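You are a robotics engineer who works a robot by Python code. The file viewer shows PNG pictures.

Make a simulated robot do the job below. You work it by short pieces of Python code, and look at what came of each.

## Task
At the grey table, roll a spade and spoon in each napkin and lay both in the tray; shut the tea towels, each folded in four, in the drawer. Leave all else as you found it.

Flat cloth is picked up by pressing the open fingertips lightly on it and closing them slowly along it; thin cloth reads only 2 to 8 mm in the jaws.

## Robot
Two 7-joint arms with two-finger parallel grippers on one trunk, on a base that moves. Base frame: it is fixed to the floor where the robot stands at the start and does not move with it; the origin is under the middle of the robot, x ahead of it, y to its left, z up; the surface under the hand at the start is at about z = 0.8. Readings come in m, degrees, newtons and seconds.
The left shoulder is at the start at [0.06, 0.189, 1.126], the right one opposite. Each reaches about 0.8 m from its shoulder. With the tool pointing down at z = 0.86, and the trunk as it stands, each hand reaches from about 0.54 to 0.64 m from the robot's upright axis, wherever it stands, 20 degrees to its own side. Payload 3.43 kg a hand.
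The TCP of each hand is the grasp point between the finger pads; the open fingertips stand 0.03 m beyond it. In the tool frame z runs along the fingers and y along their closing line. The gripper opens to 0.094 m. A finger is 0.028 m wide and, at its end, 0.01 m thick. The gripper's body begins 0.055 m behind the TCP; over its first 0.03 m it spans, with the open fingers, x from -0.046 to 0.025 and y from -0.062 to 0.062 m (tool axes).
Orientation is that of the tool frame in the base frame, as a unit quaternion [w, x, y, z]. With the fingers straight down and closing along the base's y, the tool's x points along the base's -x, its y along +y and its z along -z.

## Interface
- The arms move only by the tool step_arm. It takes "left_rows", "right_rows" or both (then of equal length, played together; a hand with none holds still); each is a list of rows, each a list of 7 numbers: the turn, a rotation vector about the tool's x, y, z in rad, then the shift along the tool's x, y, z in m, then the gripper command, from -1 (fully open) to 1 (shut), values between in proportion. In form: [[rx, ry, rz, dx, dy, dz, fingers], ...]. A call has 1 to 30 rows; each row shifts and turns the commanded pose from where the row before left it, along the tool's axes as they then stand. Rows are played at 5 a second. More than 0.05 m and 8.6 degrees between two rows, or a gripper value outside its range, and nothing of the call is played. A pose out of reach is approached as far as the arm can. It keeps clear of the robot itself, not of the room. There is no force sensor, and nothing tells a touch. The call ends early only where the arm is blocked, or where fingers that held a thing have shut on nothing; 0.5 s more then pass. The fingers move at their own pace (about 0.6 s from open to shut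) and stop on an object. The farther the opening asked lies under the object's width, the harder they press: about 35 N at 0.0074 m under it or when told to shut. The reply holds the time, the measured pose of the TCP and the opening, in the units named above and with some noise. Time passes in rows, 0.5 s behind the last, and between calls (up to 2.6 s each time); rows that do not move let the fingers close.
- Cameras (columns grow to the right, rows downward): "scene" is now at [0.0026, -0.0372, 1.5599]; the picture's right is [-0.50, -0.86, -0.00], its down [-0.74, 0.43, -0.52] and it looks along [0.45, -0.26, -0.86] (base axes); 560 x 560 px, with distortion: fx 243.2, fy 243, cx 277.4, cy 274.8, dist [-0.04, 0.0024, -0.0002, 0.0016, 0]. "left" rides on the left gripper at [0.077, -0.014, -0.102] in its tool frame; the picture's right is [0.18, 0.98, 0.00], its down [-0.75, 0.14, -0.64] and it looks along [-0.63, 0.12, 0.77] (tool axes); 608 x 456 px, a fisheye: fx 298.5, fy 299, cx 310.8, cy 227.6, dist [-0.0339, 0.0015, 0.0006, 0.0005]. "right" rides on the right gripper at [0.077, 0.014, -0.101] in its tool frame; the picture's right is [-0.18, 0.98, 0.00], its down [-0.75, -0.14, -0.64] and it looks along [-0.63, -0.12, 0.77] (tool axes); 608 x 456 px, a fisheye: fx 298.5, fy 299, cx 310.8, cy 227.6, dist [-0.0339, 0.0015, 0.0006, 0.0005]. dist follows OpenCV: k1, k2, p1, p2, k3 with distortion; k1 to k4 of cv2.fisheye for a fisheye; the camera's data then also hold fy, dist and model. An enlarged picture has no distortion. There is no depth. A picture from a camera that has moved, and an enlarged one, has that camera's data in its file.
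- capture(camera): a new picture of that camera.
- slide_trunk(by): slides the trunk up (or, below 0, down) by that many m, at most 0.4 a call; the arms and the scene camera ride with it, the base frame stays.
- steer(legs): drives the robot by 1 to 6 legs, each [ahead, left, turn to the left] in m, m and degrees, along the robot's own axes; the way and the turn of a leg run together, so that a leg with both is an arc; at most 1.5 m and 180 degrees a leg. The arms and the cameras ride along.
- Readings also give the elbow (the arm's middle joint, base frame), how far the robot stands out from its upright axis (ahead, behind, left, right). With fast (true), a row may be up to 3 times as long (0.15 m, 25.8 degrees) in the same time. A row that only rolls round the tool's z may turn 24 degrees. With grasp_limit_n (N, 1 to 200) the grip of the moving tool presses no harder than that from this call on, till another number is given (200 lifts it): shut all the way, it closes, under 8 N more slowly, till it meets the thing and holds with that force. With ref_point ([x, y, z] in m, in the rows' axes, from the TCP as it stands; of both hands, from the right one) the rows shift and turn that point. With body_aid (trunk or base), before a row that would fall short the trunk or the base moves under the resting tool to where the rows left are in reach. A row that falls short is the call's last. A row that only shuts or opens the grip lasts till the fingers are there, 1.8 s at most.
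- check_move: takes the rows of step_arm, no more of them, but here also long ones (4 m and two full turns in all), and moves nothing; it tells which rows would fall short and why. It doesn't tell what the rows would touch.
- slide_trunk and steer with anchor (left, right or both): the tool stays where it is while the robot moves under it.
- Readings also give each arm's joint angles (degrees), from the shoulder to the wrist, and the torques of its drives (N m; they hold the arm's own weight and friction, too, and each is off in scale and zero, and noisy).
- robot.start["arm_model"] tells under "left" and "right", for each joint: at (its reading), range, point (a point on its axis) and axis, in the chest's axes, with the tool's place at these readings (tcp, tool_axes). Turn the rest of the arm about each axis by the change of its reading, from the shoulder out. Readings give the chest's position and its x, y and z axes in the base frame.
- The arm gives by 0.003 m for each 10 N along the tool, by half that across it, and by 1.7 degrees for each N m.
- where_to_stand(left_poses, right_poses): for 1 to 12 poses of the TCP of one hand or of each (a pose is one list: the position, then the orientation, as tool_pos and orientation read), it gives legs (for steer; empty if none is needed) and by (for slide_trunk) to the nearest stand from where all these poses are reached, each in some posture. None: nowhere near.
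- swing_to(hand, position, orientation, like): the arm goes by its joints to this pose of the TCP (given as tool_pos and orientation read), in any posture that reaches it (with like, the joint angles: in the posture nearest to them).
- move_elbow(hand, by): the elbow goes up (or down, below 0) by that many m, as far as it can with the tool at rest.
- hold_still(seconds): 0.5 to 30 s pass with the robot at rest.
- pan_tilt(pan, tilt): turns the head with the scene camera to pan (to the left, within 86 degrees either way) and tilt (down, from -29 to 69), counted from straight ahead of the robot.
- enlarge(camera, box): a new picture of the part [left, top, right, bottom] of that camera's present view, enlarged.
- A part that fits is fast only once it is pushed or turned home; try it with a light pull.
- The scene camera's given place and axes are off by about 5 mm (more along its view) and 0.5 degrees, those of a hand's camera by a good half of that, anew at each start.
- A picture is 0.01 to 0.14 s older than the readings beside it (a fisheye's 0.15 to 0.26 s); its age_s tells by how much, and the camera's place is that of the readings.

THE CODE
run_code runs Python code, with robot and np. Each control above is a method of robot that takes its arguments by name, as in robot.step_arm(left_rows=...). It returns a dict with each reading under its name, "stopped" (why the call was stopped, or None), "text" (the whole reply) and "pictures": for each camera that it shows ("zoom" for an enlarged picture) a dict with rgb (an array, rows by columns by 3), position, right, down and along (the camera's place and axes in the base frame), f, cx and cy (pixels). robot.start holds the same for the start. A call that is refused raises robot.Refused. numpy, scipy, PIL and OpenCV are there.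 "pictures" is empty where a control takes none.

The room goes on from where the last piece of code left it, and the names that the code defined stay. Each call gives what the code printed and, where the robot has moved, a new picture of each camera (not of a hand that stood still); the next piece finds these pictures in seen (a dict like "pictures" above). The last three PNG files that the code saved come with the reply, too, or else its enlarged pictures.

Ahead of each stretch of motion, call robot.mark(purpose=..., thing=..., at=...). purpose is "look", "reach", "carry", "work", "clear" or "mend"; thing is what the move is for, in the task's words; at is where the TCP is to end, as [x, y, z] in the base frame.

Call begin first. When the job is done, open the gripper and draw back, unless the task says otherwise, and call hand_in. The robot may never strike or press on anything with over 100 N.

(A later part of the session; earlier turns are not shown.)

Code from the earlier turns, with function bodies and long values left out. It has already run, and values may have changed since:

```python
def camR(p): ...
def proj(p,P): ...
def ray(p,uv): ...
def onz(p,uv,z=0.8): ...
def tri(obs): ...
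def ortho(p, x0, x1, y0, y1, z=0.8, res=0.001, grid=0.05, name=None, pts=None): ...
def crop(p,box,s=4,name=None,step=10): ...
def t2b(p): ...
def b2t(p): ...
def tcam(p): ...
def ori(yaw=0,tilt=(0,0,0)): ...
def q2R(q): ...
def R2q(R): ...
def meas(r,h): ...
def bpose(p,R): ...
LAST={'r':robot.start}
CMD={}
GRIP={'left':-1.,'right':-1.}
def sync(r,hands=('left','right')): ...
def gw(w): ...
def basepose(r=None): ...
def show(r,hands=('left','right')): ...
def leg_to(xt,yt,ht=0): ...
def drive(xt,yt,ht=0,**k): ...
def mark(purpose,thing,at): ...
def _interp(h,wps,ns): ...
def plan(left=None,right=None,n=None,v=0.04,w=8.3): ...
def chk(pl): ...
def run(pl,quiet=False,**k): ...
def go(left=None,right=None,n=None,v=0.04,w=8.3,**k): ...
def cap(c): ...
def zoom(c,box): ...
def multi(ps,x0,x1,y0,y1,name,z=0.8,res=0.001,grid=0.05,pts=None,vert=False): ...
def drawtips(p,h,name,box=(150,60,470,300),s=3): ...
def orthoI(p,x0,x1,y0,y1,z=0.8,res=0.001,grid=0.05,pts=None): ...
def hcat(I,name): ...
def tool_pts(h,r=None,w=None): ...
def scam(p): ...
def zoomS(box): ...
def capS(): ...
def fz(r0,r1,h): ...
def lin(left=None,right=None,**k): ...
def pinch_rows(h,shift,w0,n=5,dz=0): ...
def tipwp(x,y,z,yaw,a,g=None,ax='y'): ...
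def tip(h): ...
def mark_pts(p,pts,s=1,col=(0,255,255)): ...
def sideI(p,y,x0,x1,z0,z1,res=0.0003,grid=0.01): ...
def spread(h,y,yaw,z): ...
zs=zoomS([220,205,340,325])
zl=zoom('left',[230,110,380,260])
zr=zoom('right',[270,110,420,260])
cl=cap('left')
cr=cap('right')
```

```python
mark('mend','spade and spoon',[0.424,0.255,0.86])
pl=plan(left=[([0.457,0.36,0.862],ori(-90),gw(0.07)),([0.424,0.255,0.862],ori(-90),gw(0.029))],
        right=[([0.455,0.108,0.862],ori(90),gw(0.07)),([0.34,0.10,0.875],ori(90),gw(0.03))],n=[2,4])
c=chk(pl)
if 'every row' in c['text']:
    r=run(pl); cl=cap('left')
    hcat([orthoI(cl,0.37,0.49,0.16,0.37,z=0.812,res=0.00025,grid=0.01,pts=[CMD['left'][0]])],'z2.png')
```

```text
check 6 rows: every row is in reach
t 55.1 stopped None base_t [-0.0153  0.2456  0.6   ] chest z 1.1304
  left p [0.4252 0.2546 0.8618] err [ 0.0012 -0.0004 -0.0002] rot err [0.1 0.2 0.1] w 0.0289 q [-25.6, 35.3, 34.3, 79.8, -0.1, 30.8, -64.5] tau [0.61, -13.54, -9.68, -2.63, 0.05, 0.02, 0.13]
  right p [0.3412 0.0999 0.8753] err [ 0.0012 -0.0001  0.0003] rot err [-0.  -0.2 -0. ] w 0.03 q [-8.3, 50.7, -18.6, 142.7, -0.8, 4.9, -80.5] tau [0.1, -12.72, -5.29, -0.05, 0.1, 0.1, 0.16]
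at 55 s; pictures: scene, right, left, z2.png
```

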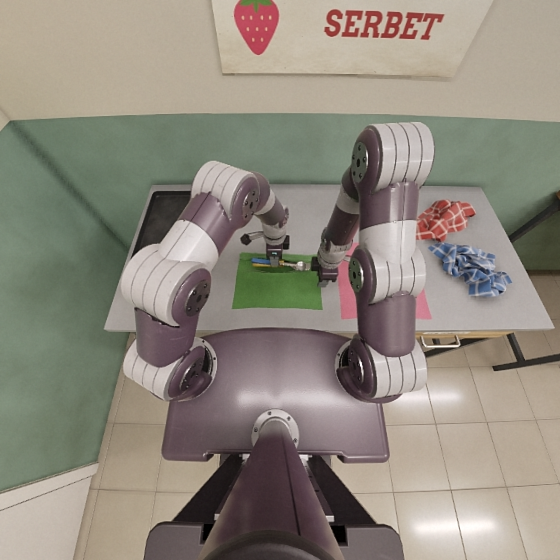

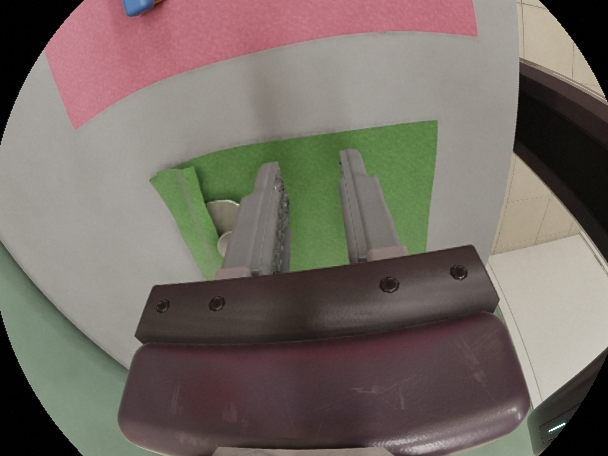

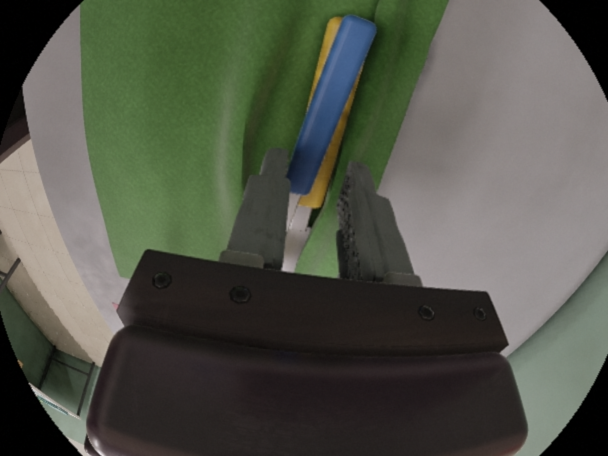

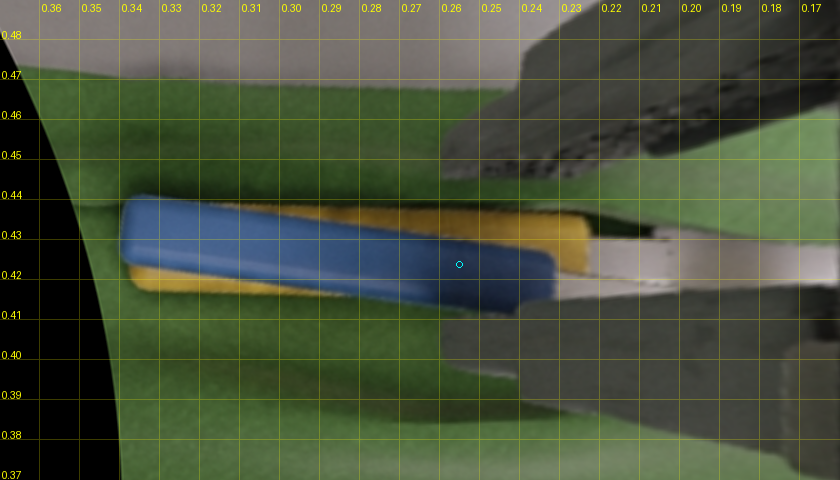

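```python
mark('mend','spade and spoon',[0.4242,0.250,0.8345])
r=go(left=[([0.4242,0.250,0.8345],ori(-91),gw(0.029)),(None,None,1),([0.419,0.252,0.865],None,1)],n=[4,1,3])
zs=zoomS([220,205,340,325])
```

```text
STOPPED time: 56.7
left_tool_pos: [0.3851, 0.312, 0.8445]
left_orientation: [0.006, 0.653, 0.757, 0.006]
left_gripper_width: 0.0
left_joint angles: [-26.4, 38.2, 34.6, 77.7, -1.0, 28.5, -63.7]
left_joint torques: [0.73, -12.55, -9.01, -2.4, 0.06, -0.06, 0.12]
left_elbow: [0.223, 0.359, 1.2693]
right_tool_pos: [0.3211, 0.1525, 0.8752]
right_orientation: [-0.001, 0.761, -0.649, 0.001]
right_gripper_width: 0.03
right_joint angles: [-8.3, 50.7, -18.6, 142.6, -0.8, 5.1, -80.6]
right_joint torques: [0.2, -12.92, -5.26, -0.13, -0.01, 0.04, 0.19]
right_elbow: [0.261, 0.134, 1.347]
left joints allow a turn about the tool's z of: [100.0, -230.0]
trunk travel left (down, up): [-0.703, 0.287]
robot x, y, heading: [-0.054, 0.2401, 9.7]
stands out: [0.5, 0.26, 0.28, 0.26]
chest position: [-0.0516, 0.239, 1.1301]
chest axes: [[0.9865, 0.1636, -0.0021], [-0.1636, 0.9865, 0.0004], [0.0021, 0.0, 1.0]]
head pan, tilt: [0.1, 62.1]
stopped in row 5 (left hand): the arm was blocked; the commanded pose is now the measured one
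t 56.7 stopped stopped in row 5 (left hand): the arm was blocked; the commanded pose is now the measured one base_t [-0.0153  0.2456  0.6   ] chest z 1.1301
  left p [0.4296 0.2472 0.8445] err [ 0.0106 -0.0048 -0.0205] rot err [-0.1 -1.   0.3] w 0.0 q [-26.4, 38.2, 34.6, 77.7, -1.0, 28.5, -63.7] tau [0.73, -12.55, -9.01, -2.4, 0.06, -0.06, 0.12]
Traceback (most recent call last):
  File "code31", line 3, in <module>
    r=go(left=[([0.4242,0.250,0.8345],ori(-91),gw(0.029)),(None,None,1),([0.419,0.252,0.865],None,1)],n=[4,1,3])
  File "code6", line 77, in go
    def go(left=None,right=None,n=None,v=0.04,w=8.3,**k): return run(plan(left,right,n,v,w),**k)
                                                                 ~~~^^^^^^^^^^^^^^^^^^^^^^^^^^^^
  File "code6", line 74, in run
    print('STOPPED',r['text']); show(r,list(pl)); sync(r,list(pl)); raise RuntimeError('stopped')
                                                                    ^^^^^^^^^^^^^^^^^^^^^^^^^^^^^
RuntimeError: stopped
at 57 s; pictures: scene, left
```

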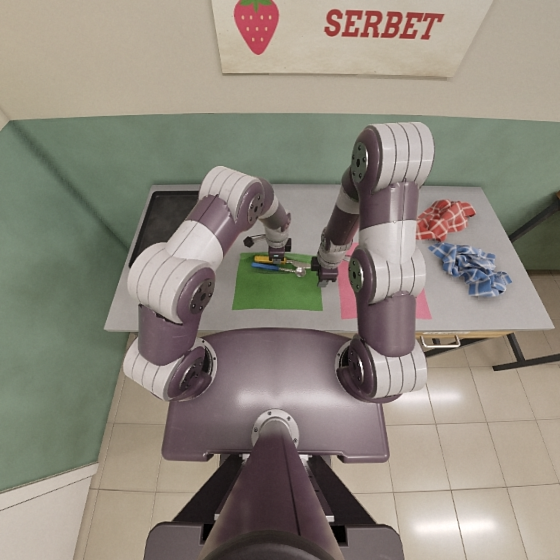

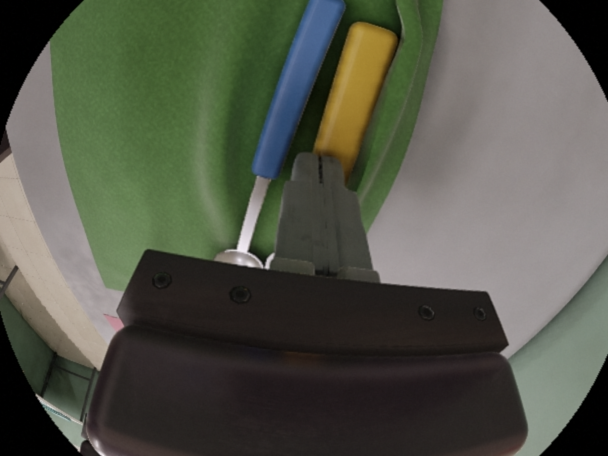

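```python
GRIP['left']=1.0
zs=zoomS([220,205,340,325]); cl=cap('left');cr=cap('right')
hcat([orthoI(zs,0.22,0.50,0.06,0.42,z=0.808,res=0.0004,grid=0.02),orthoI(cl,0.22,0.50,0.16,0.38,z=0.810,res=0.0004,grid=0.02)],'z2.png')
hcat([zs['rgb'],cr['rgb']],'z1.png')
```

```text
at 57 s; pictures: z2.png, z1.png
```

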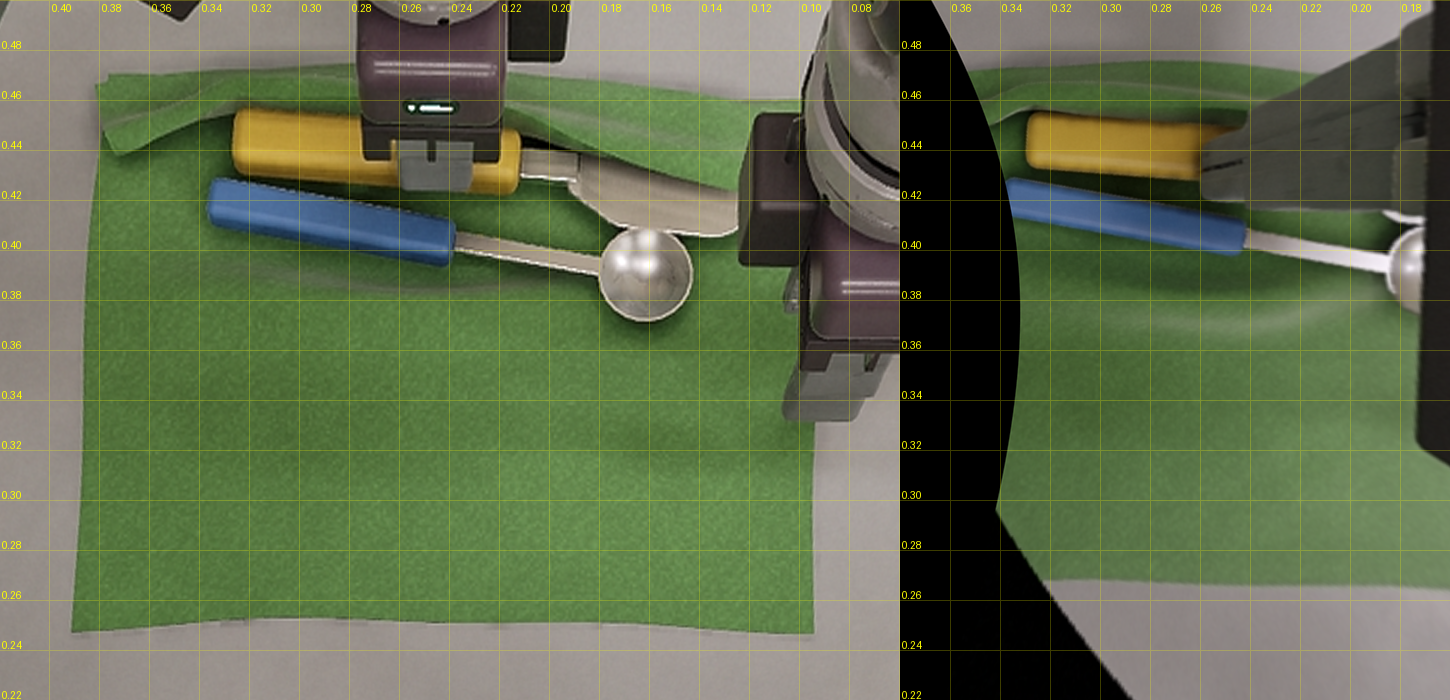

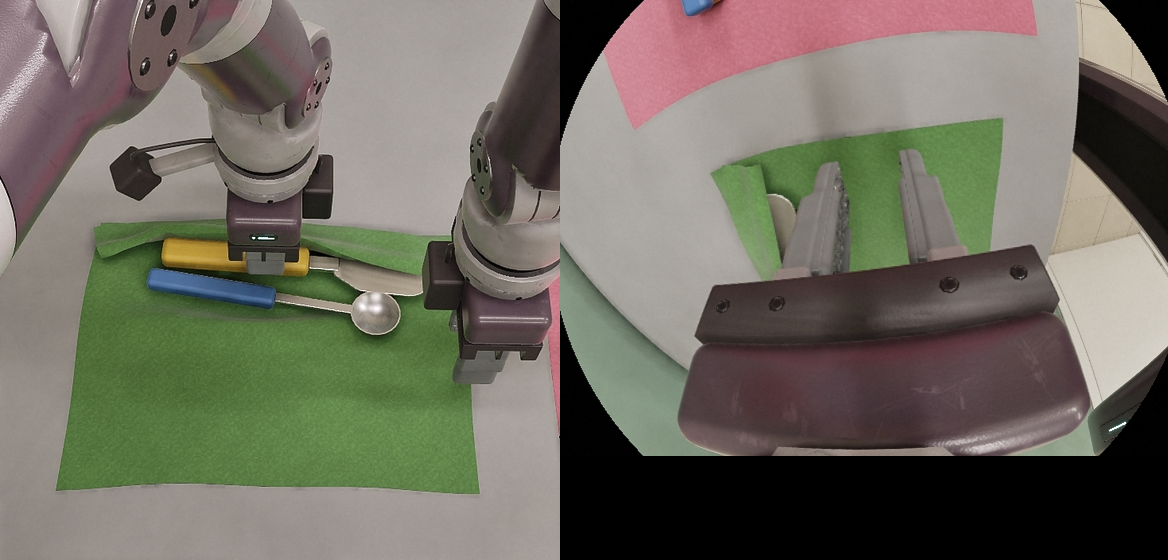

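```python
mark('mend','spoon',[0.4005,0.240,0.852])
r=go(left=[([0.426,0.246,0.856],ori(-92),gw(0.008)),([0.4005,0.240,0.853],ori(-99.7),gw(0.026))],n=[2,3])
cl=cap('left')
def finger_box(h,p=None,R=None,w=None):
    p0,R0_=meas(LAST['r'],h); p=p0 if p is None else np.array(p); R=R0_ if R is None else R; w=w if w is not None else LAST['r'][h+'_gripper_width']
    off={'left':0.0015,'right':-0.0005}[h]
    return [p+R@np.array([x,s*(w/2+t)+off,0.03]) for s in(-1,1) for t in (0,0.01) for x in(-0.014,0.014)]
hcat([orthoI(cl,0.36,0.48,0.16,0.35,z=0.811,res=0.0002,grid=0.01,pts=finger_box('left'))],'z2.png')
```

```text
t 58.2 stopped None base_t [-0.0153  0.2456  0.6   ] chest z 1.1307
  left p [0.3998 0.2405 0.8527] err [-0.0007  0.0005 -0.0003] rot err [ 0.1 -0.1  0.1] w 0.0258 q [-28.9, 33.8, 36.5, 82.6, -0.3, 27.0, -70.7] tau [0.96, -12.18, -9.78, -2.85, 0.06, 0.14, 0.12]
at 58 s; pictures: scene, left, z2.png
```

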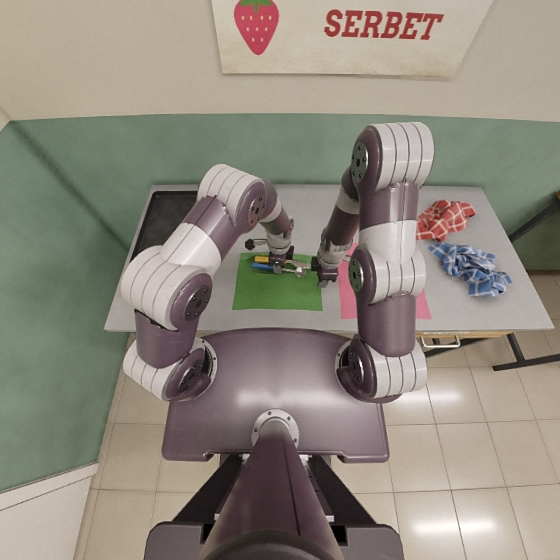

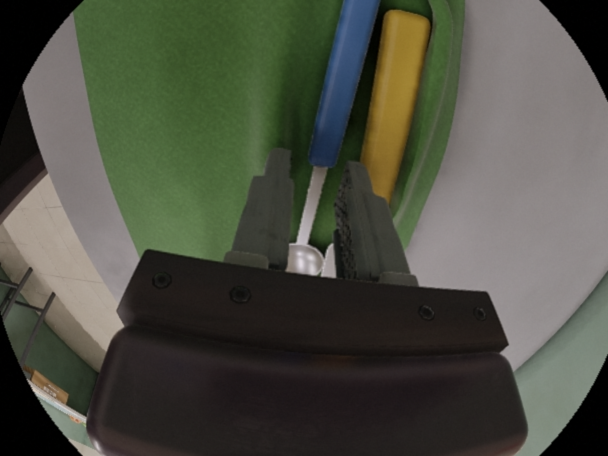

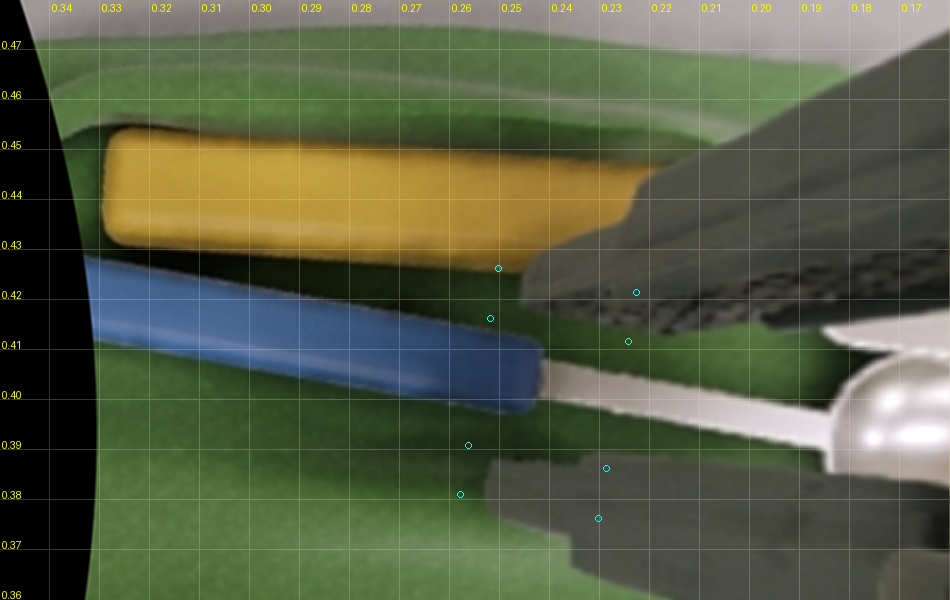

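```python
mark('mend','spoon',[0.4003,0.2405,0.8335])
r=go(left=[([0.4003,0.2405,0.8335],None,None)],n=[5])
err=meas(r,'left')[0]-CMD['left'][0]
if abs(err[2])<0.002:
    r=go(left=[(None,None,1),([0.399,0.245,0.868],None,1)],n=[1,3])
```

```text
t 59.6 stopped None base_t [-0.0153  0.2456  0.6   ] chest z 1.1307
  left p [0.3995 0.2404 0.8331] err [-0.0008 -0.0001 -0.0004] rot err [ 0.1 -0.1  0.2] w 0.0258 q [-28.9, 36.7, 37.2, 81.0, -0.3, 25.1, -70.7] tau [0.33, -13.0, -9.53, -2.51, -0.06, 0.06, 0.17]
t 61.1 stopped None base_t [-0.0153  0.2456  0.6   ] chest z 1.1307
  left p [0.3983 0.2462 0.8673] err [-0.0007  0.0012 -0.0007] rot err [-0.4  0.1  0.2] w 0.0148 q [-28.0, 31.0, 36.4, 84.6, 0.8, 27.8, -72.5] tau [0.61, -11.97, -9.97, -3.25, -0.1, 0.15, 0.17]
at 61 s; pictures: scene, left
```

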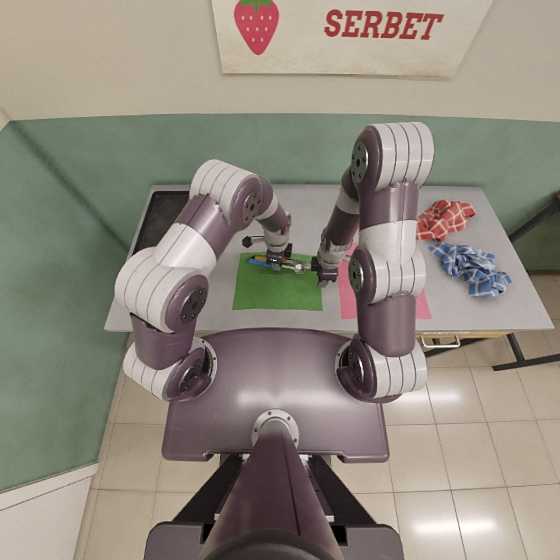

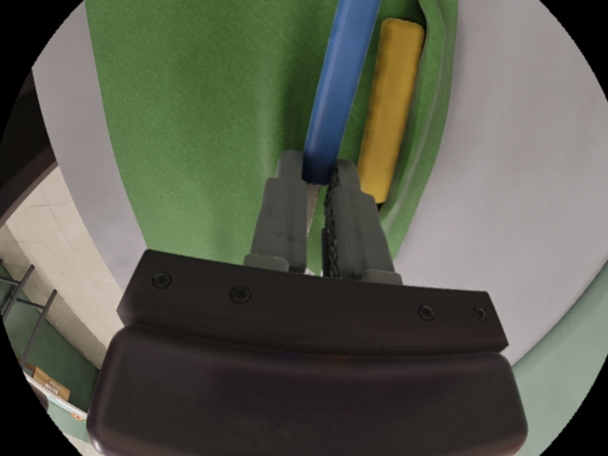

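```python
mark('mend','spade',[0.436,0.236,0.853])
pl=plan(left=[([0.385,0.40,0.885],ori(-93),1),([0.38,0.47,0.885],ori(-90),1)],right=[([0.39,0.15,0.875],ori(88),gw(0.03)),([0.436,0.236,0.855],ori(86.2),gw(0.029))],n=[4,4])
c=chk(pl)
if 'every row' in c['text']:
    r=run(pl); cr=cap('right')
    hcat([orthoI(cr,0.38,0.50,0.12,0.33,z=0.807,res=0.0002,grid=0.01,pts=finger_box('right'))],'z2.png')
```

```text
check 8 rows: every row is in reach
t 63.3 stopped None base_t [-0.0153  0.2456  0.6   ] chest z 1.1305
  left p [0.3789 0.472  0.8833] err [-0.0011  0.002  -0.0017] rot err [-0.3  0.  -0. ] w 0.0148 q [6.3, 18.8, 41.5, 98.7, 0.9, 20.9, -97.5] tau [0.2, -10.13, -9.09, -2.19, -0.13, 0.05, 0.15]
  right p [0.4368 0.237  0.8549] err [ 0.0008  0.001  -0.0001] rot err [-0.  -0.2  0.2] w 0.03 q [-24.6, 65.1, -21.6, 110.5, -0.2, 25.8, -61.4] tau [0.76, -16.66, -7.91, -1.69, 0.15, 0.02, 0.1]
at 63 s; pictures: scene, right, left, z2.png
```

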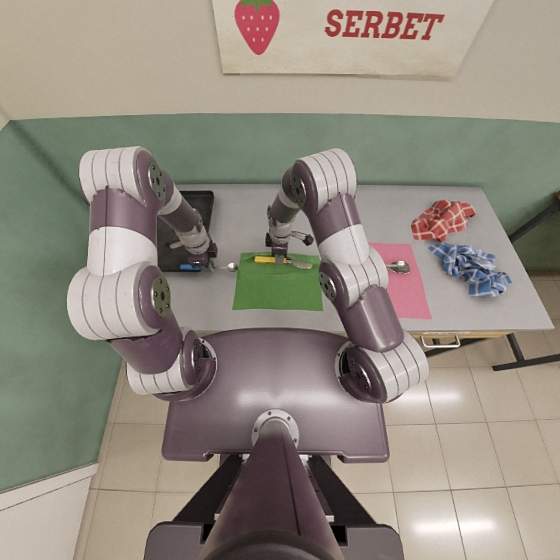

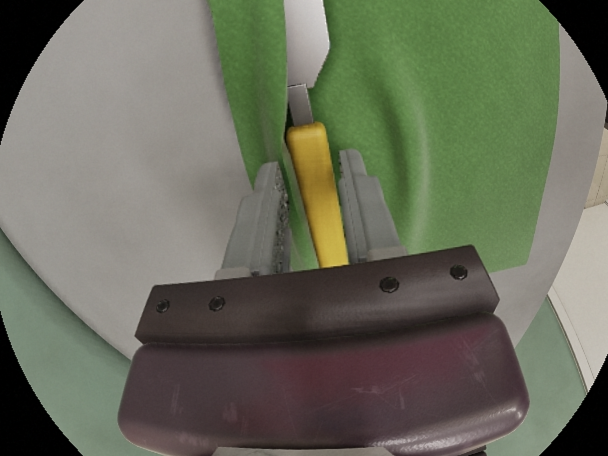

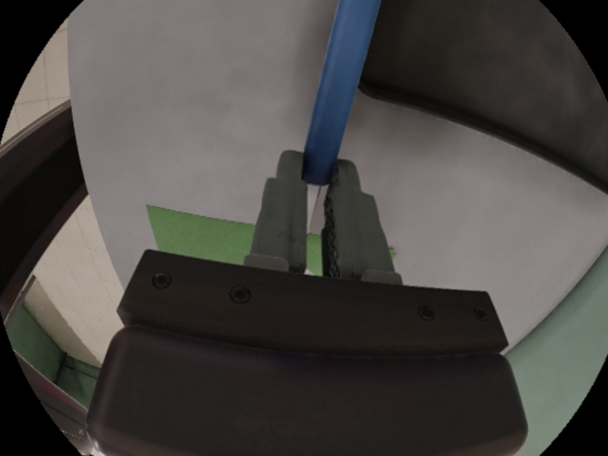

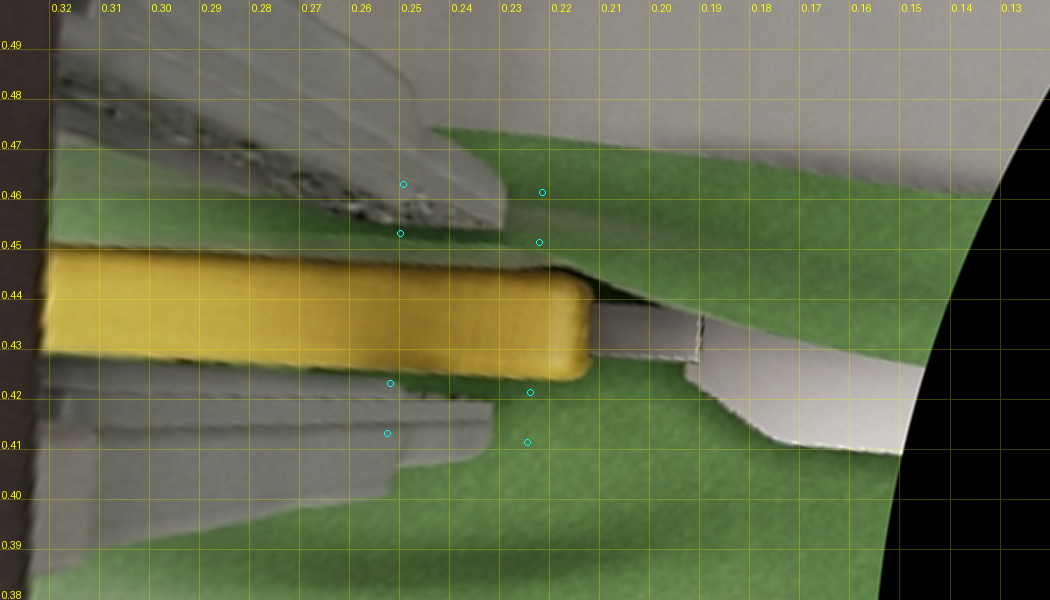

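```python
mark('mend','spade',[0.4312,0.235,0.8335])
r=go(right=[([0.4312,0.235,0.849],ori(86.8),gw(0.029)),([0.4312,0.235,0.8338],None,None)],n=[1,4])
err=meas(r,'right')[0]-CMD['right'][0]
if abs(err[2])<0.002:
    r=go(right=[(None,None,1),([0.426,0.236,0.840],None,1),([0.412,0.241,0.845],ori(88),1)],n=[1,2,2])
zs=zoomS([220,205,340,325])
```

```text
t 64.6 stopped None base_t [-0.0153  0.2456  0.6   ] chest z 1.1304
  right p [0.4318 0.2355 0.8339] err [0.0006 0.0005 0.0001] rot err [-0.  -0.2  0.1] w 0.03 q [-24.7, 67.1, -20.3, 110.3, -0.2, 22.6, -61.8] tau [0.31, -16.56, -7.86, -1.33, 0.06, 0.06, 0.16]
t 66.7 stopped None base_t [-0.0153  0.2456  0.6   ] chest z 1.1305
  right p [0.413  0.242  0.8452] err [0.001  0.001  0.0002] rot err [-0.1 -0.2 -0.1] w 0.0209 q [-26.6, 63.9, -19.6, 114.3, -0.5, 21.2, -60.5] tau [0.79, -15.56, -8.13, -2.1, 0.13, 0.2, 0.09]
at 67 s; pictures: scene, right, 104_zoom.png
```

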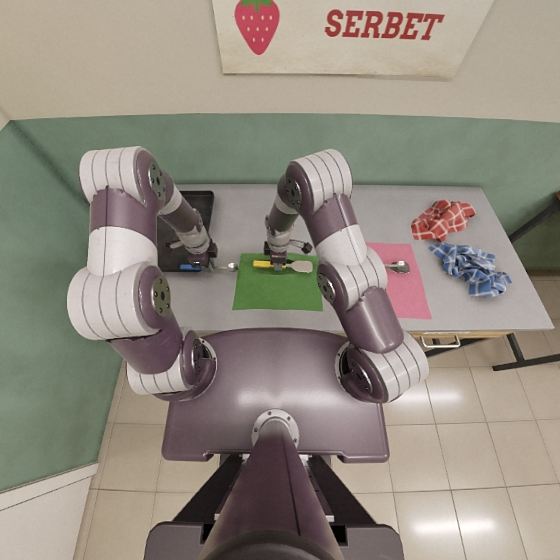

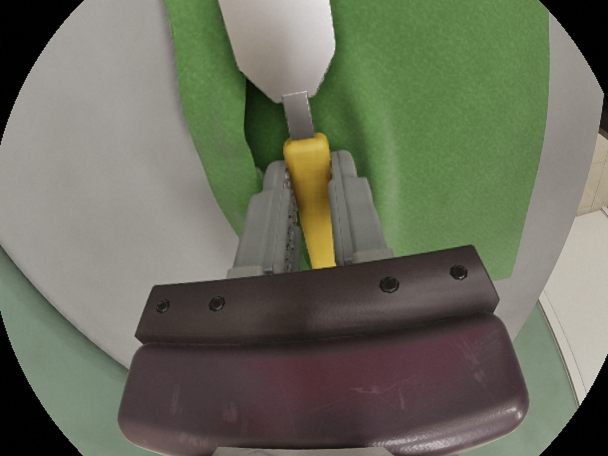

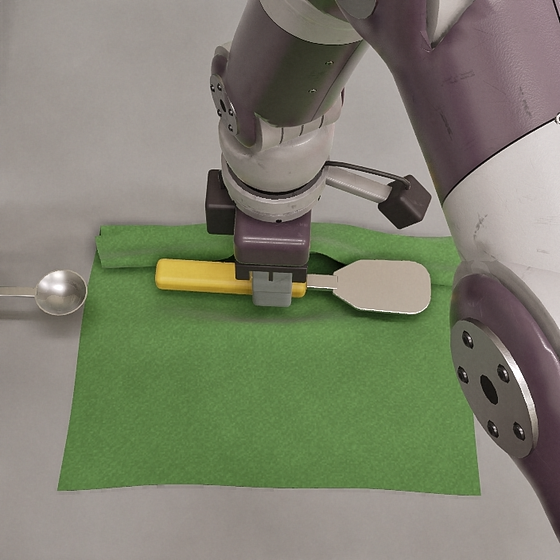

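```python
mark('mend','spade',[0.383,0.250,0.8345])
r=go(right=[([0.385,0.249,0.843],ori(90),1),([0.382,0.250,0.8345],ori(90),1),(None,None,1),(None,None,gw(0.034)),([0.381,0.247,0.87],None,gw(0.034))],n=[2,2,1,2,2])
mark('mend','spoon',[0.383,0.242,0.862])
pl=plan(right=[([0.33,0.14,0.88],ori(90),gw(0.03)),([0.272,0.115,0.872],ori(90),gw(0.026))],left=[([0.383,0.40,0.885],ori(-90),1),([0.383,0.242,0.864],ori(-90),1)],n=[4,5])
c=chk(pl)
if 'every row' in c['text']:
    r=run(pl); cl=cap('left')
    hcat([orthoI(cl,0.32,0.44,0.16,0.36,z=0.814,res=0.0002,grid=0.01,pts=finger_box('left'))],'z2.png')
```

```text
t 69.2 stopped None base_t [-0.0153  0.2456  0.6   ] chest z 1.1305
  right p [0.3814 0.2478 0.87  ] err [ 0.0004  0.0008 -0.    ] rot err [-0.3  0.   0.1] w 0.0342 q [-29.6, 57.2, -18.2, 121.0, -0.7, 20.0, -59.5] tau [0.77, -14.45, -7.47, -1.73, 0.08, 0.16, 0.08]
check 9 rows: every row is in reach
t 71.5 stopped None base_t [-0.0153  0.2456  0.6   ] chest z 1.1307
  left p [0.3819 0.2429 0.8631] err [-0.0011  0.0009 -0.0009] rot err [-0.1 -0.1 -0.2] w 0.0148 q [-29.8, 29.7, 37.6, 87.1, 0.0, 25.4, -60.5] tau [0.79, -12.49, -9.52, -2.42, -0.01, 0.1, 0.1]
  right p [0.2726 0.1152 0.872 ] err [0.0006 0.0002 0.    ] rot err [ 0.2 -0.3 -0. ] w 0.0251 q [-14.3, 41.5, -2.1, 148.1, -0.7, -8.0, -74.7] tau [0.55, -10.6, -5.31, 0.73, 0.05, 0.15, 0.13]
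at 72 s; pictures: scene, right, left, z2.png
```

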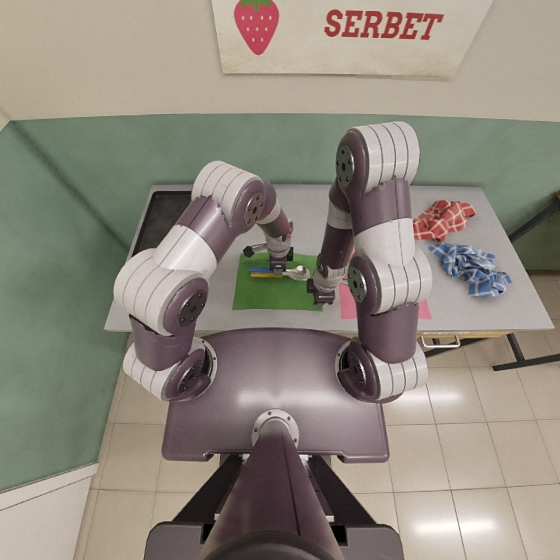

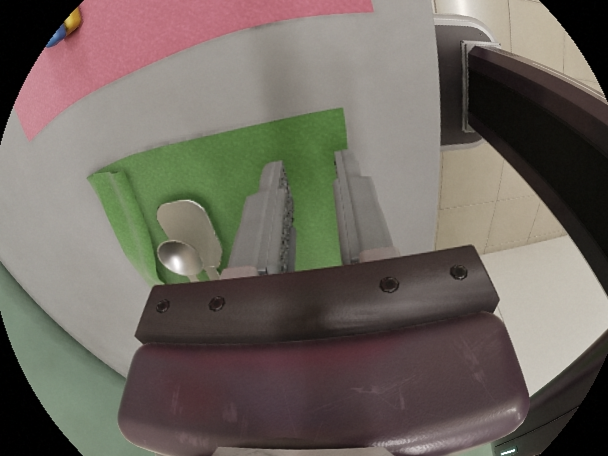

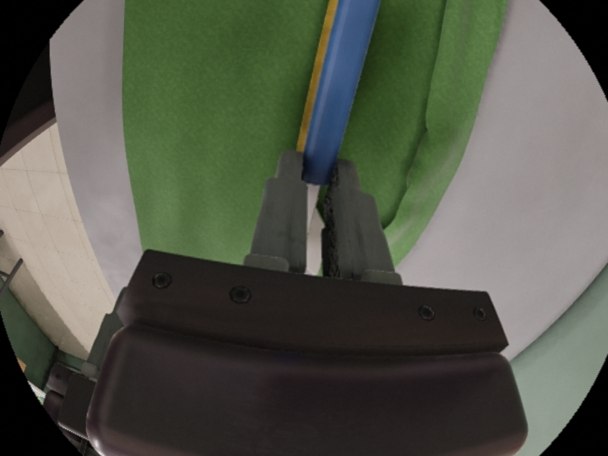

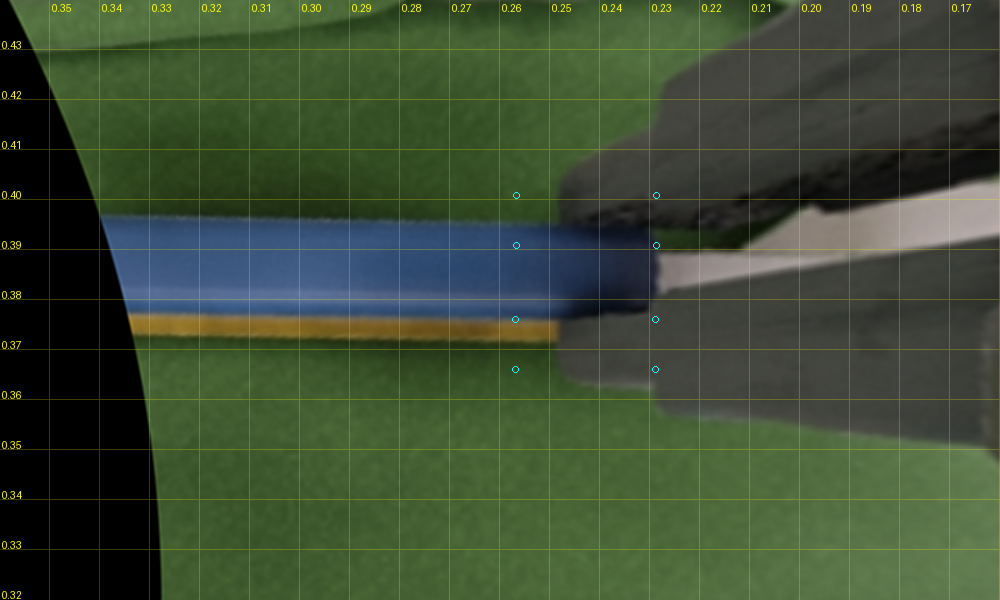

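```python
mark('mend','spoon',[0.382,0.242,0.8478])
r=go(left=[([0.382,0.242,0.8478],ori(-90),1),(None,None,1),(None,None,gw(0.028)),([0.381,0.244,0.874],None,gw(0.028))],n=[3,1,2,2])
mark('reach','green napkin',[0.268,0.358,0.85])
r=go(left=[([0.29,0.34,0.87],ori(-90),gw(0.026)),([0.268,0.358,0.85],ori(-90),gw(0.026))],right=[([0.27,0.122,0.862],ori(90),gw(0.026)),([0.268,0.128,0.85],ori(90),gw(0.026))],n=[4,2])
cl=cap('left');cr=cap('right');zs=zoomS([220,205,340,325])
hcat([orthoI(cl,0.22,0.42,0.28,0.42,z=0.802,res=0.0003,grid=0.01,pts=finger_box('left')),orthoI(cr,0.22,0.42,0.07,0.21,z=0.796,res=0.0003,grid=0.01,pts=finger_box('right')),zs['rgb']],'z2.png')
```

```text
t 73.6 stopped None base_t [-0.0153  0.2456  0.6   ] chest z 1.1307
  left p [0.3805 0.2447 0.8733] err [-0.0005  0.0007 -0.0007] rot err [-0.1 -0.2 -0.2] w 0.0281 q [-29.7, 27.9, 37.3, 88.4, -0.1, 26.0, -60.7] tau [0.24, -12.2, -9.99, -2.41, -0.03, 0.13, 0.17]
t 75.4 stopped None base_t [-0.0153  0.2456  0.6   ] chest z 1.1307
  left p [0.2677 0.3588 0.8491] err [-0.0003  0.0008 -0.0009] rot err [-0.2 -0.1 -0.2] w 0.0281 q [-18.8, 11.4, 53.1, 113.3, 2.1, 1.9, -73.7] tau [0.9, -7.94, -7.09, -0.39, 0.04, 0.17, 0.09]
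  right p [0.2682 0.1283 0.8501] err [0.0002 0.0003 0.0001] rot err [ 0.2 -0.3 -0. ] w 0.0251 q [-17.7, 45.8, -0.1, 145.9, -0.3, -12.0, -71.8] tau [0.69, -11.57, -4.83, 1.44, 0.01, 0.06, 0.18]
at 75 s; pictures: scene, right, left, z2.png
```

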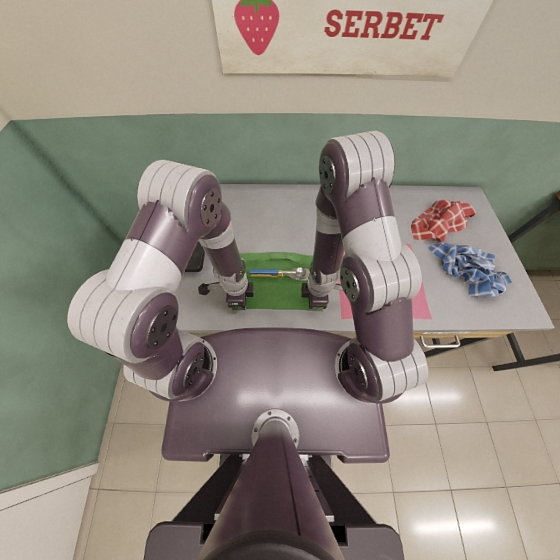

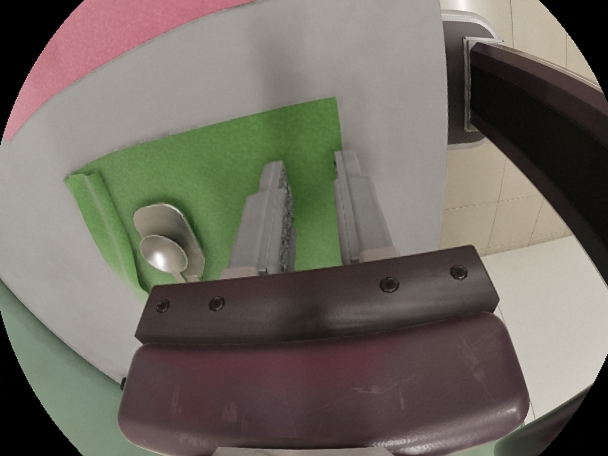

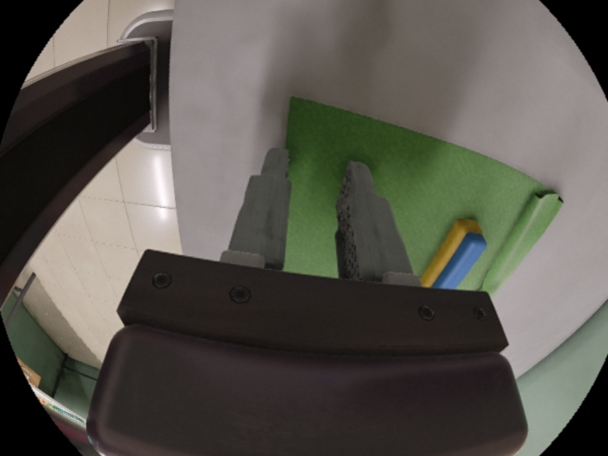

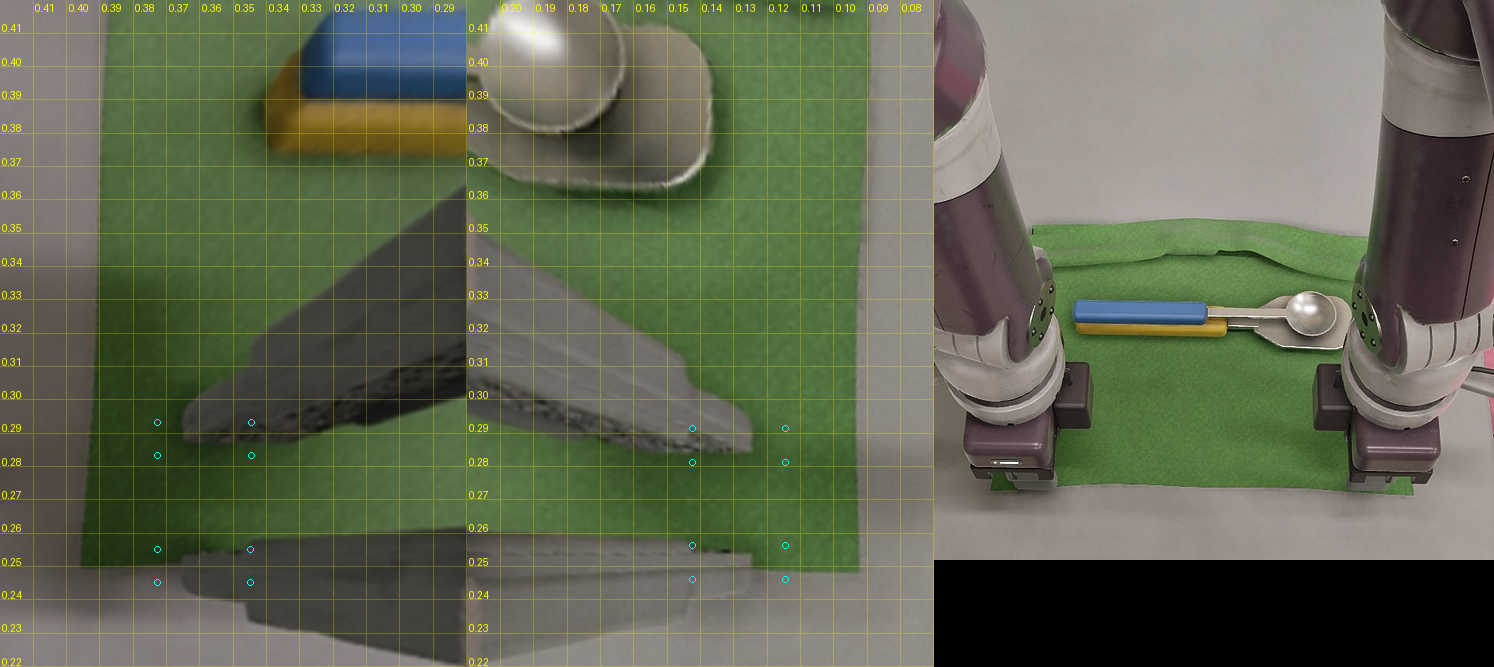

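```python
r0=LAST['r']
mark('reach','green napkin',[0.2685,0.357,0.828])
r=go(left=[([0.2685,0.357,0.828],None,gw(0.028))],right=[([0.268,0.128,0.828],None,gw(0.026))],n=[4])
print(fz(r0,r,'left'),fz(r0,r,'right'))
```

```text
t 76.8 stopped None base_t [-0.0153  0.2456  0.6   ] chest z 1.1286
  left p [0.2675 0.3583 0.8302] err [-0.001   0.0013  0.0022] rot err [-0.2  0.  -0.2] w 0.0281 q [-18.9, 12.6, 57.5, 108.7, 3.1, 1.1, -74.6] tau [0.6, -6.16, -6.19, 0.09, -0.11, 0.22, 0.15]
  right p [0.2682 0.1285 0.8307] err [0.0002 0.0005 0.0027] rot err [ 0.1 -0.2  0.1] w 0.0251 q [-17.7, 46.2, 6.4, 140.8, -0.2, -13.7, -71.8] tau [-0.11, -6.76, -2.59, 0.24, 0.03, -0.29, 0.17]
[ 7.5  4.4 11.7] [ 20.5  18.6 -43.3]
at 77 s; pictures: scene, right, left
```

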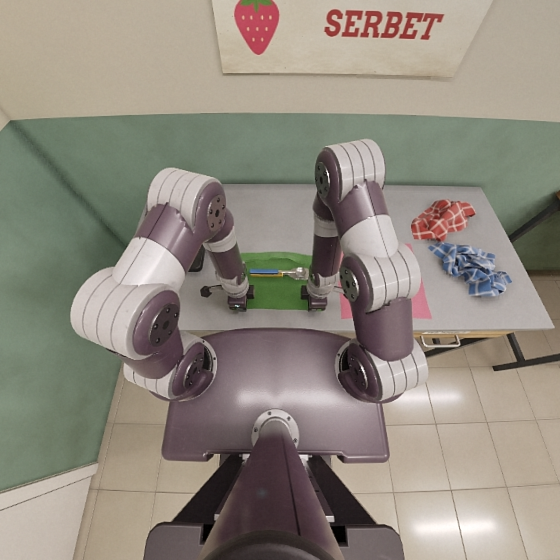

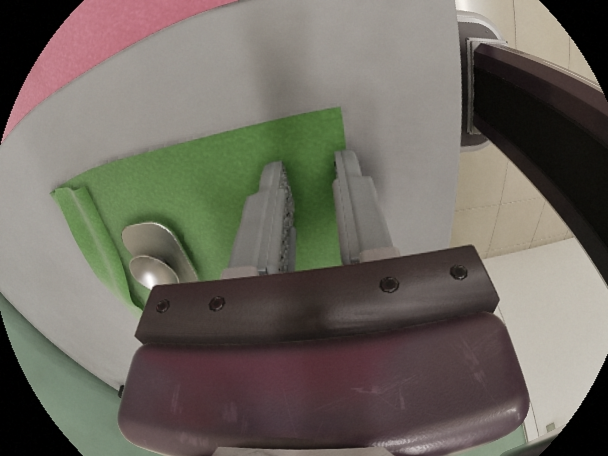

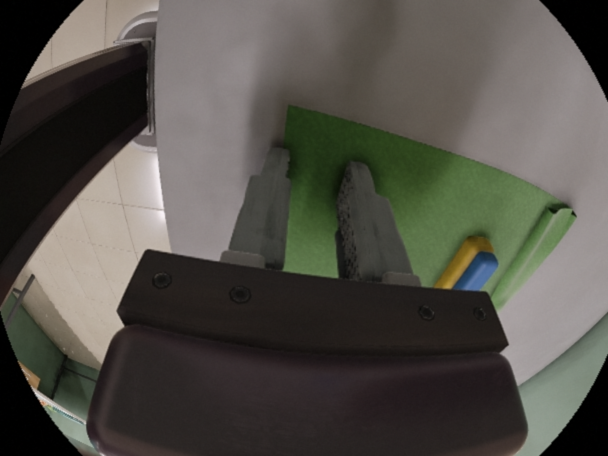

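```python
mark('work','green napkin',[0.28,0.357,0.829])
Wl=pinch_rows('left',[0.008,0,0],0.028,n=4,dz=0.0004); Wr=pinch_rows('right',[0.008,0,0],0.026,n=4,dz=0.0012)
r=run(lin(left=Wl,right=Wr))
zl=zoom('left',[240,60,400,220]); zr=zoom('right',[230,60,390,220]); hcat([zl['rgb'],zr['rgb']],'z1.png')
```

```text
t 78.5 stopped None base_t [-0.0153  0.2456  0.6   ] chest z 1.1284
  left p [0.2755 0.3577 0.8302] err [-0.001   0.0007  0.0018] rot err [-0.1  0.2 -0.2] w 0.0019 q [-18.4, 13.8, 56.3, 107.6, 2.4, 2.5, -74.4] tau [0.54, -6.05, -6.38, -0.93, 0.0, -0.23, 0.14]
  right p [0.2758 0.1285 0.831 ] err [-0.0002  0.0005  0.0018] rot err [ 0.1 -0.3  0.1] w 0.0 q [-17.1, 46.3, 5.8, 139.7, 0.0, -12.1, -72.6] tau [0.54, -10.76, -4.59, 1.03, 0.17, 0.01, 0.08]
at 79 s; pictures: scene, right, left, z1.png
```

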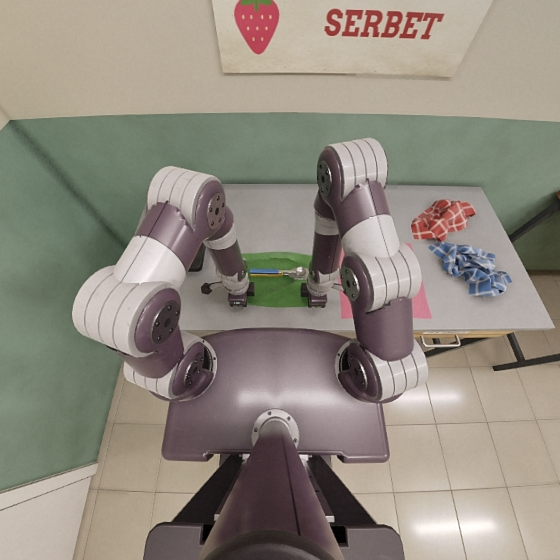

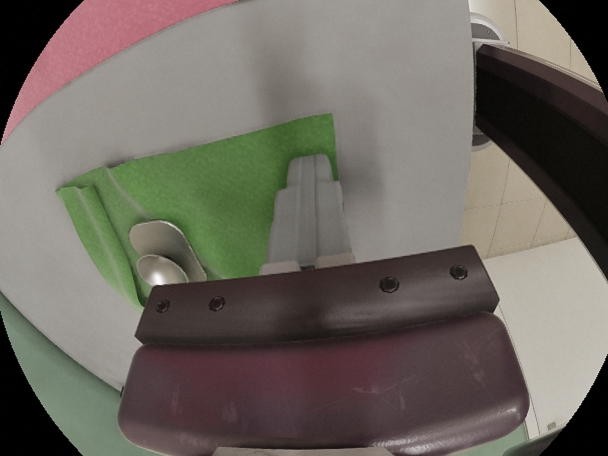

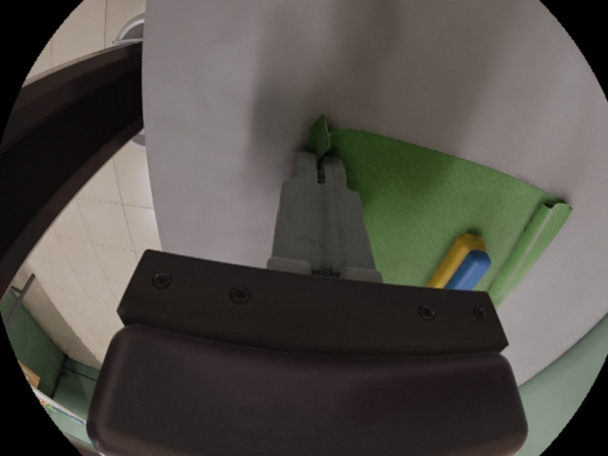

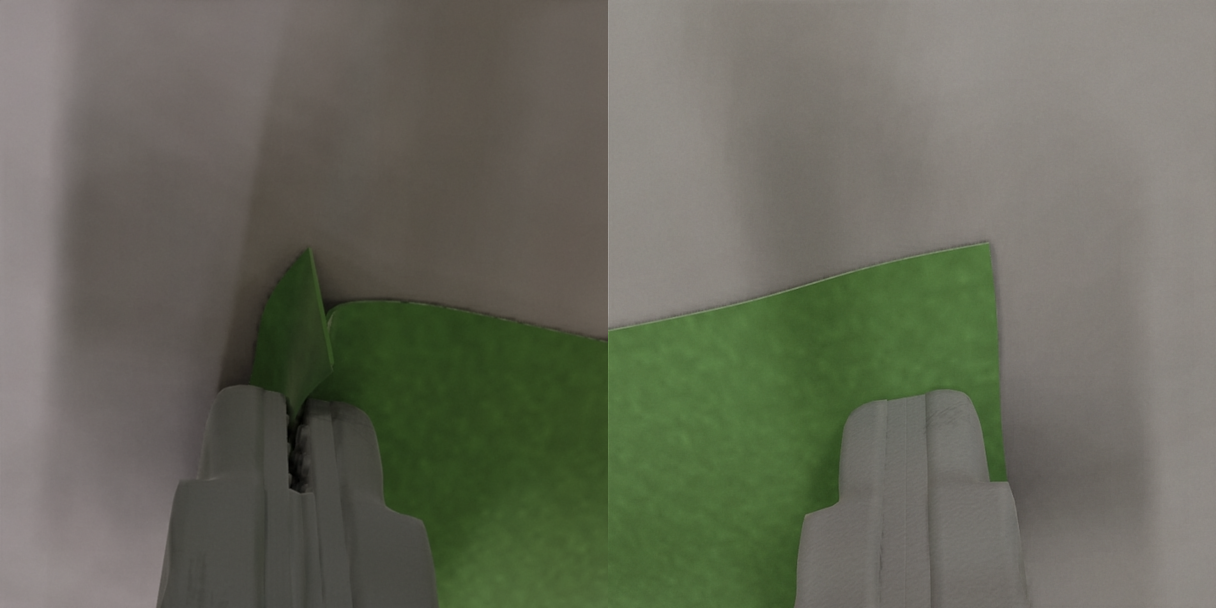

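```python
cr=cap('right'); print(onz(cr,[(334,114),(337,150),(339,175)],0.796))
mark('mend','green napkin',[0.287,0.128,0.828])
Rr=ori(90,(0,0.5,0))
r=run(lin(right=[([0.278,0.128,0.838],None,1),([0.2865,0.128,0.840],Rr,gw(0.033)),([0.2865,0.128,0.835],None,None),([0.2865,0.128,0.8285],None,None),(None,None,None)]))
r=run(lin(right=pinch_rows('right',[0.004,0,0],0.033,n=5)))
zr=zoom('right',[230,60,390,220])
```

```text
[[0.2584 0.0962 0.796 ]
 [0.2598 0.1154 0.796 ]
 [0.2608 0.1301 0.796 ]]
t 79.9 stopped None base_t [-0.0153  0.2456  0.6   ] chest z 1.1285
  right p [0.2869 0.1278 0.8308] err [ 0.0004 -0.0002  0.0023] rot err [ 0.1 -0.1 -0. ] w 0.0331 q [-16.2, 46.7, 5.0, 137.5, -1.1, -8.9, -72.5] tau [0.14, -9.83, -4.33, 1.37, 0.1, 0.01, 0.11]
t 83.0 stopped None base_t [-0.0153  0.2456  0.6   ] chest z 1.1284
  right p [0.2907 0.1288 0.8308] err [0.0002 0.0008 0.0023] rot err [ 0. -0. -0.] w 0.0015 q [-16.2, 46.8, 4.7, 136.8, -0.6, -7.9, -72.9] tau [0.57, -7.7, -3.44, -0.29, 0.14, -0.41, 0.08]
at 83 s; pictures: scene, right, 126_zoom.png
```

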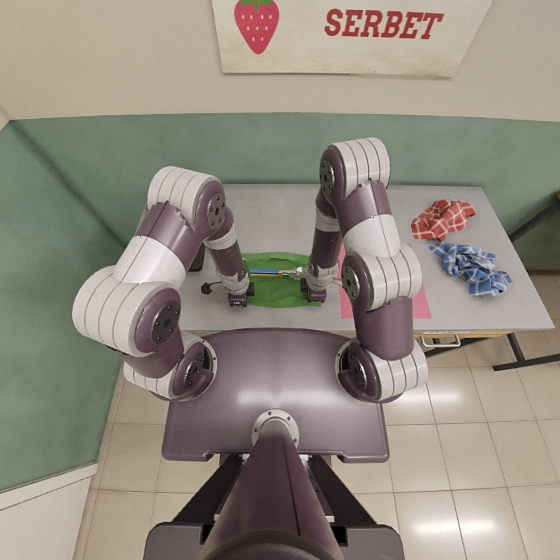

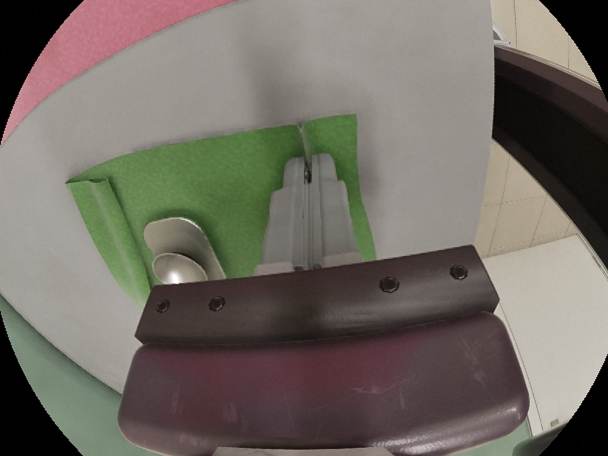

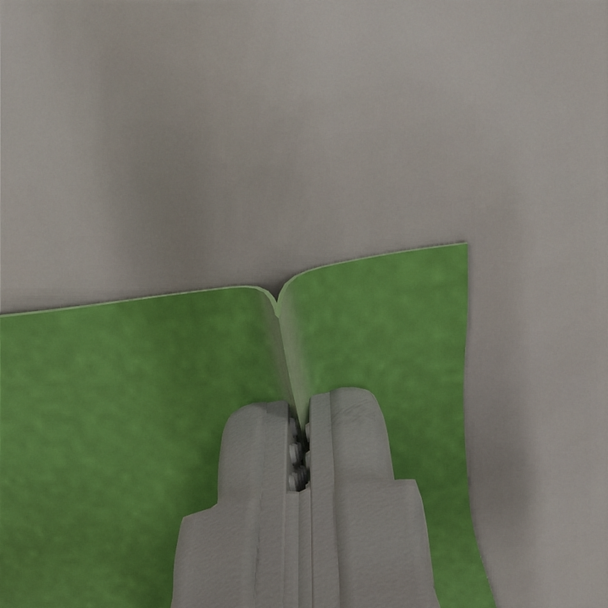

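```python
arcL=[(0.290,0.358,0.826,3),(0.335,0.361,0.861,10),(0.378,0.362,0.862,17),(0.408,0.362,0.838,23),(0.419,0.362,0.812,26)]
arcR=[(0.303,0.127,0.824,3),(0.337,0.123,0.857,10),(0.376,0.122,0.858,17),(0.402,0.122,0.839,23),(0.412,0.122,0.819,26)]
pl=plan(left=[tipwp(x,y,z,-90,a,1) for x,y,z,a in arcL],right=[tipwp(x,y,z,90,a,1) for x,y,z,a in arcR],n=[2,3,3,3,3])
c=chk(pl)
if 'every row' in c['text']:
    mark('work','green napkin',[0.43,0.362,0.84])
    r=run(pl); zs=zoomS([220,205,340,325])
    zl=zoom('left',[200,50,420,270]); zr=zoom('right',[200,50,420,270]); hcat([zl['rgb'],zr['rgb'],zs['rgb']],'z1.png')
```

```text
check 14 rows: left hand would fall short: row 12, 13, 14 (row 12: joint 6 at its end (1 is at the shoulder); short by 0.006 m and 1.0 degrees; the last pose is in reach with the trunk moved by 0.1 m; with body_aid the robot looks for a place from which the rows are in reach)
right hand would fall short: row 2, 3, 4, 5, 6, 7, 8, 9, 10, 11, 12, 13, 14 (row 2: the arm can't take that pose from this posture; short by 0.006 m and 0.0 degrees; the last pose is in reach with the trunk moved by 0.05 m; with body_aid the robot looks for a place from which the rows are in reach)
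at 83 s; pictures: scene
```

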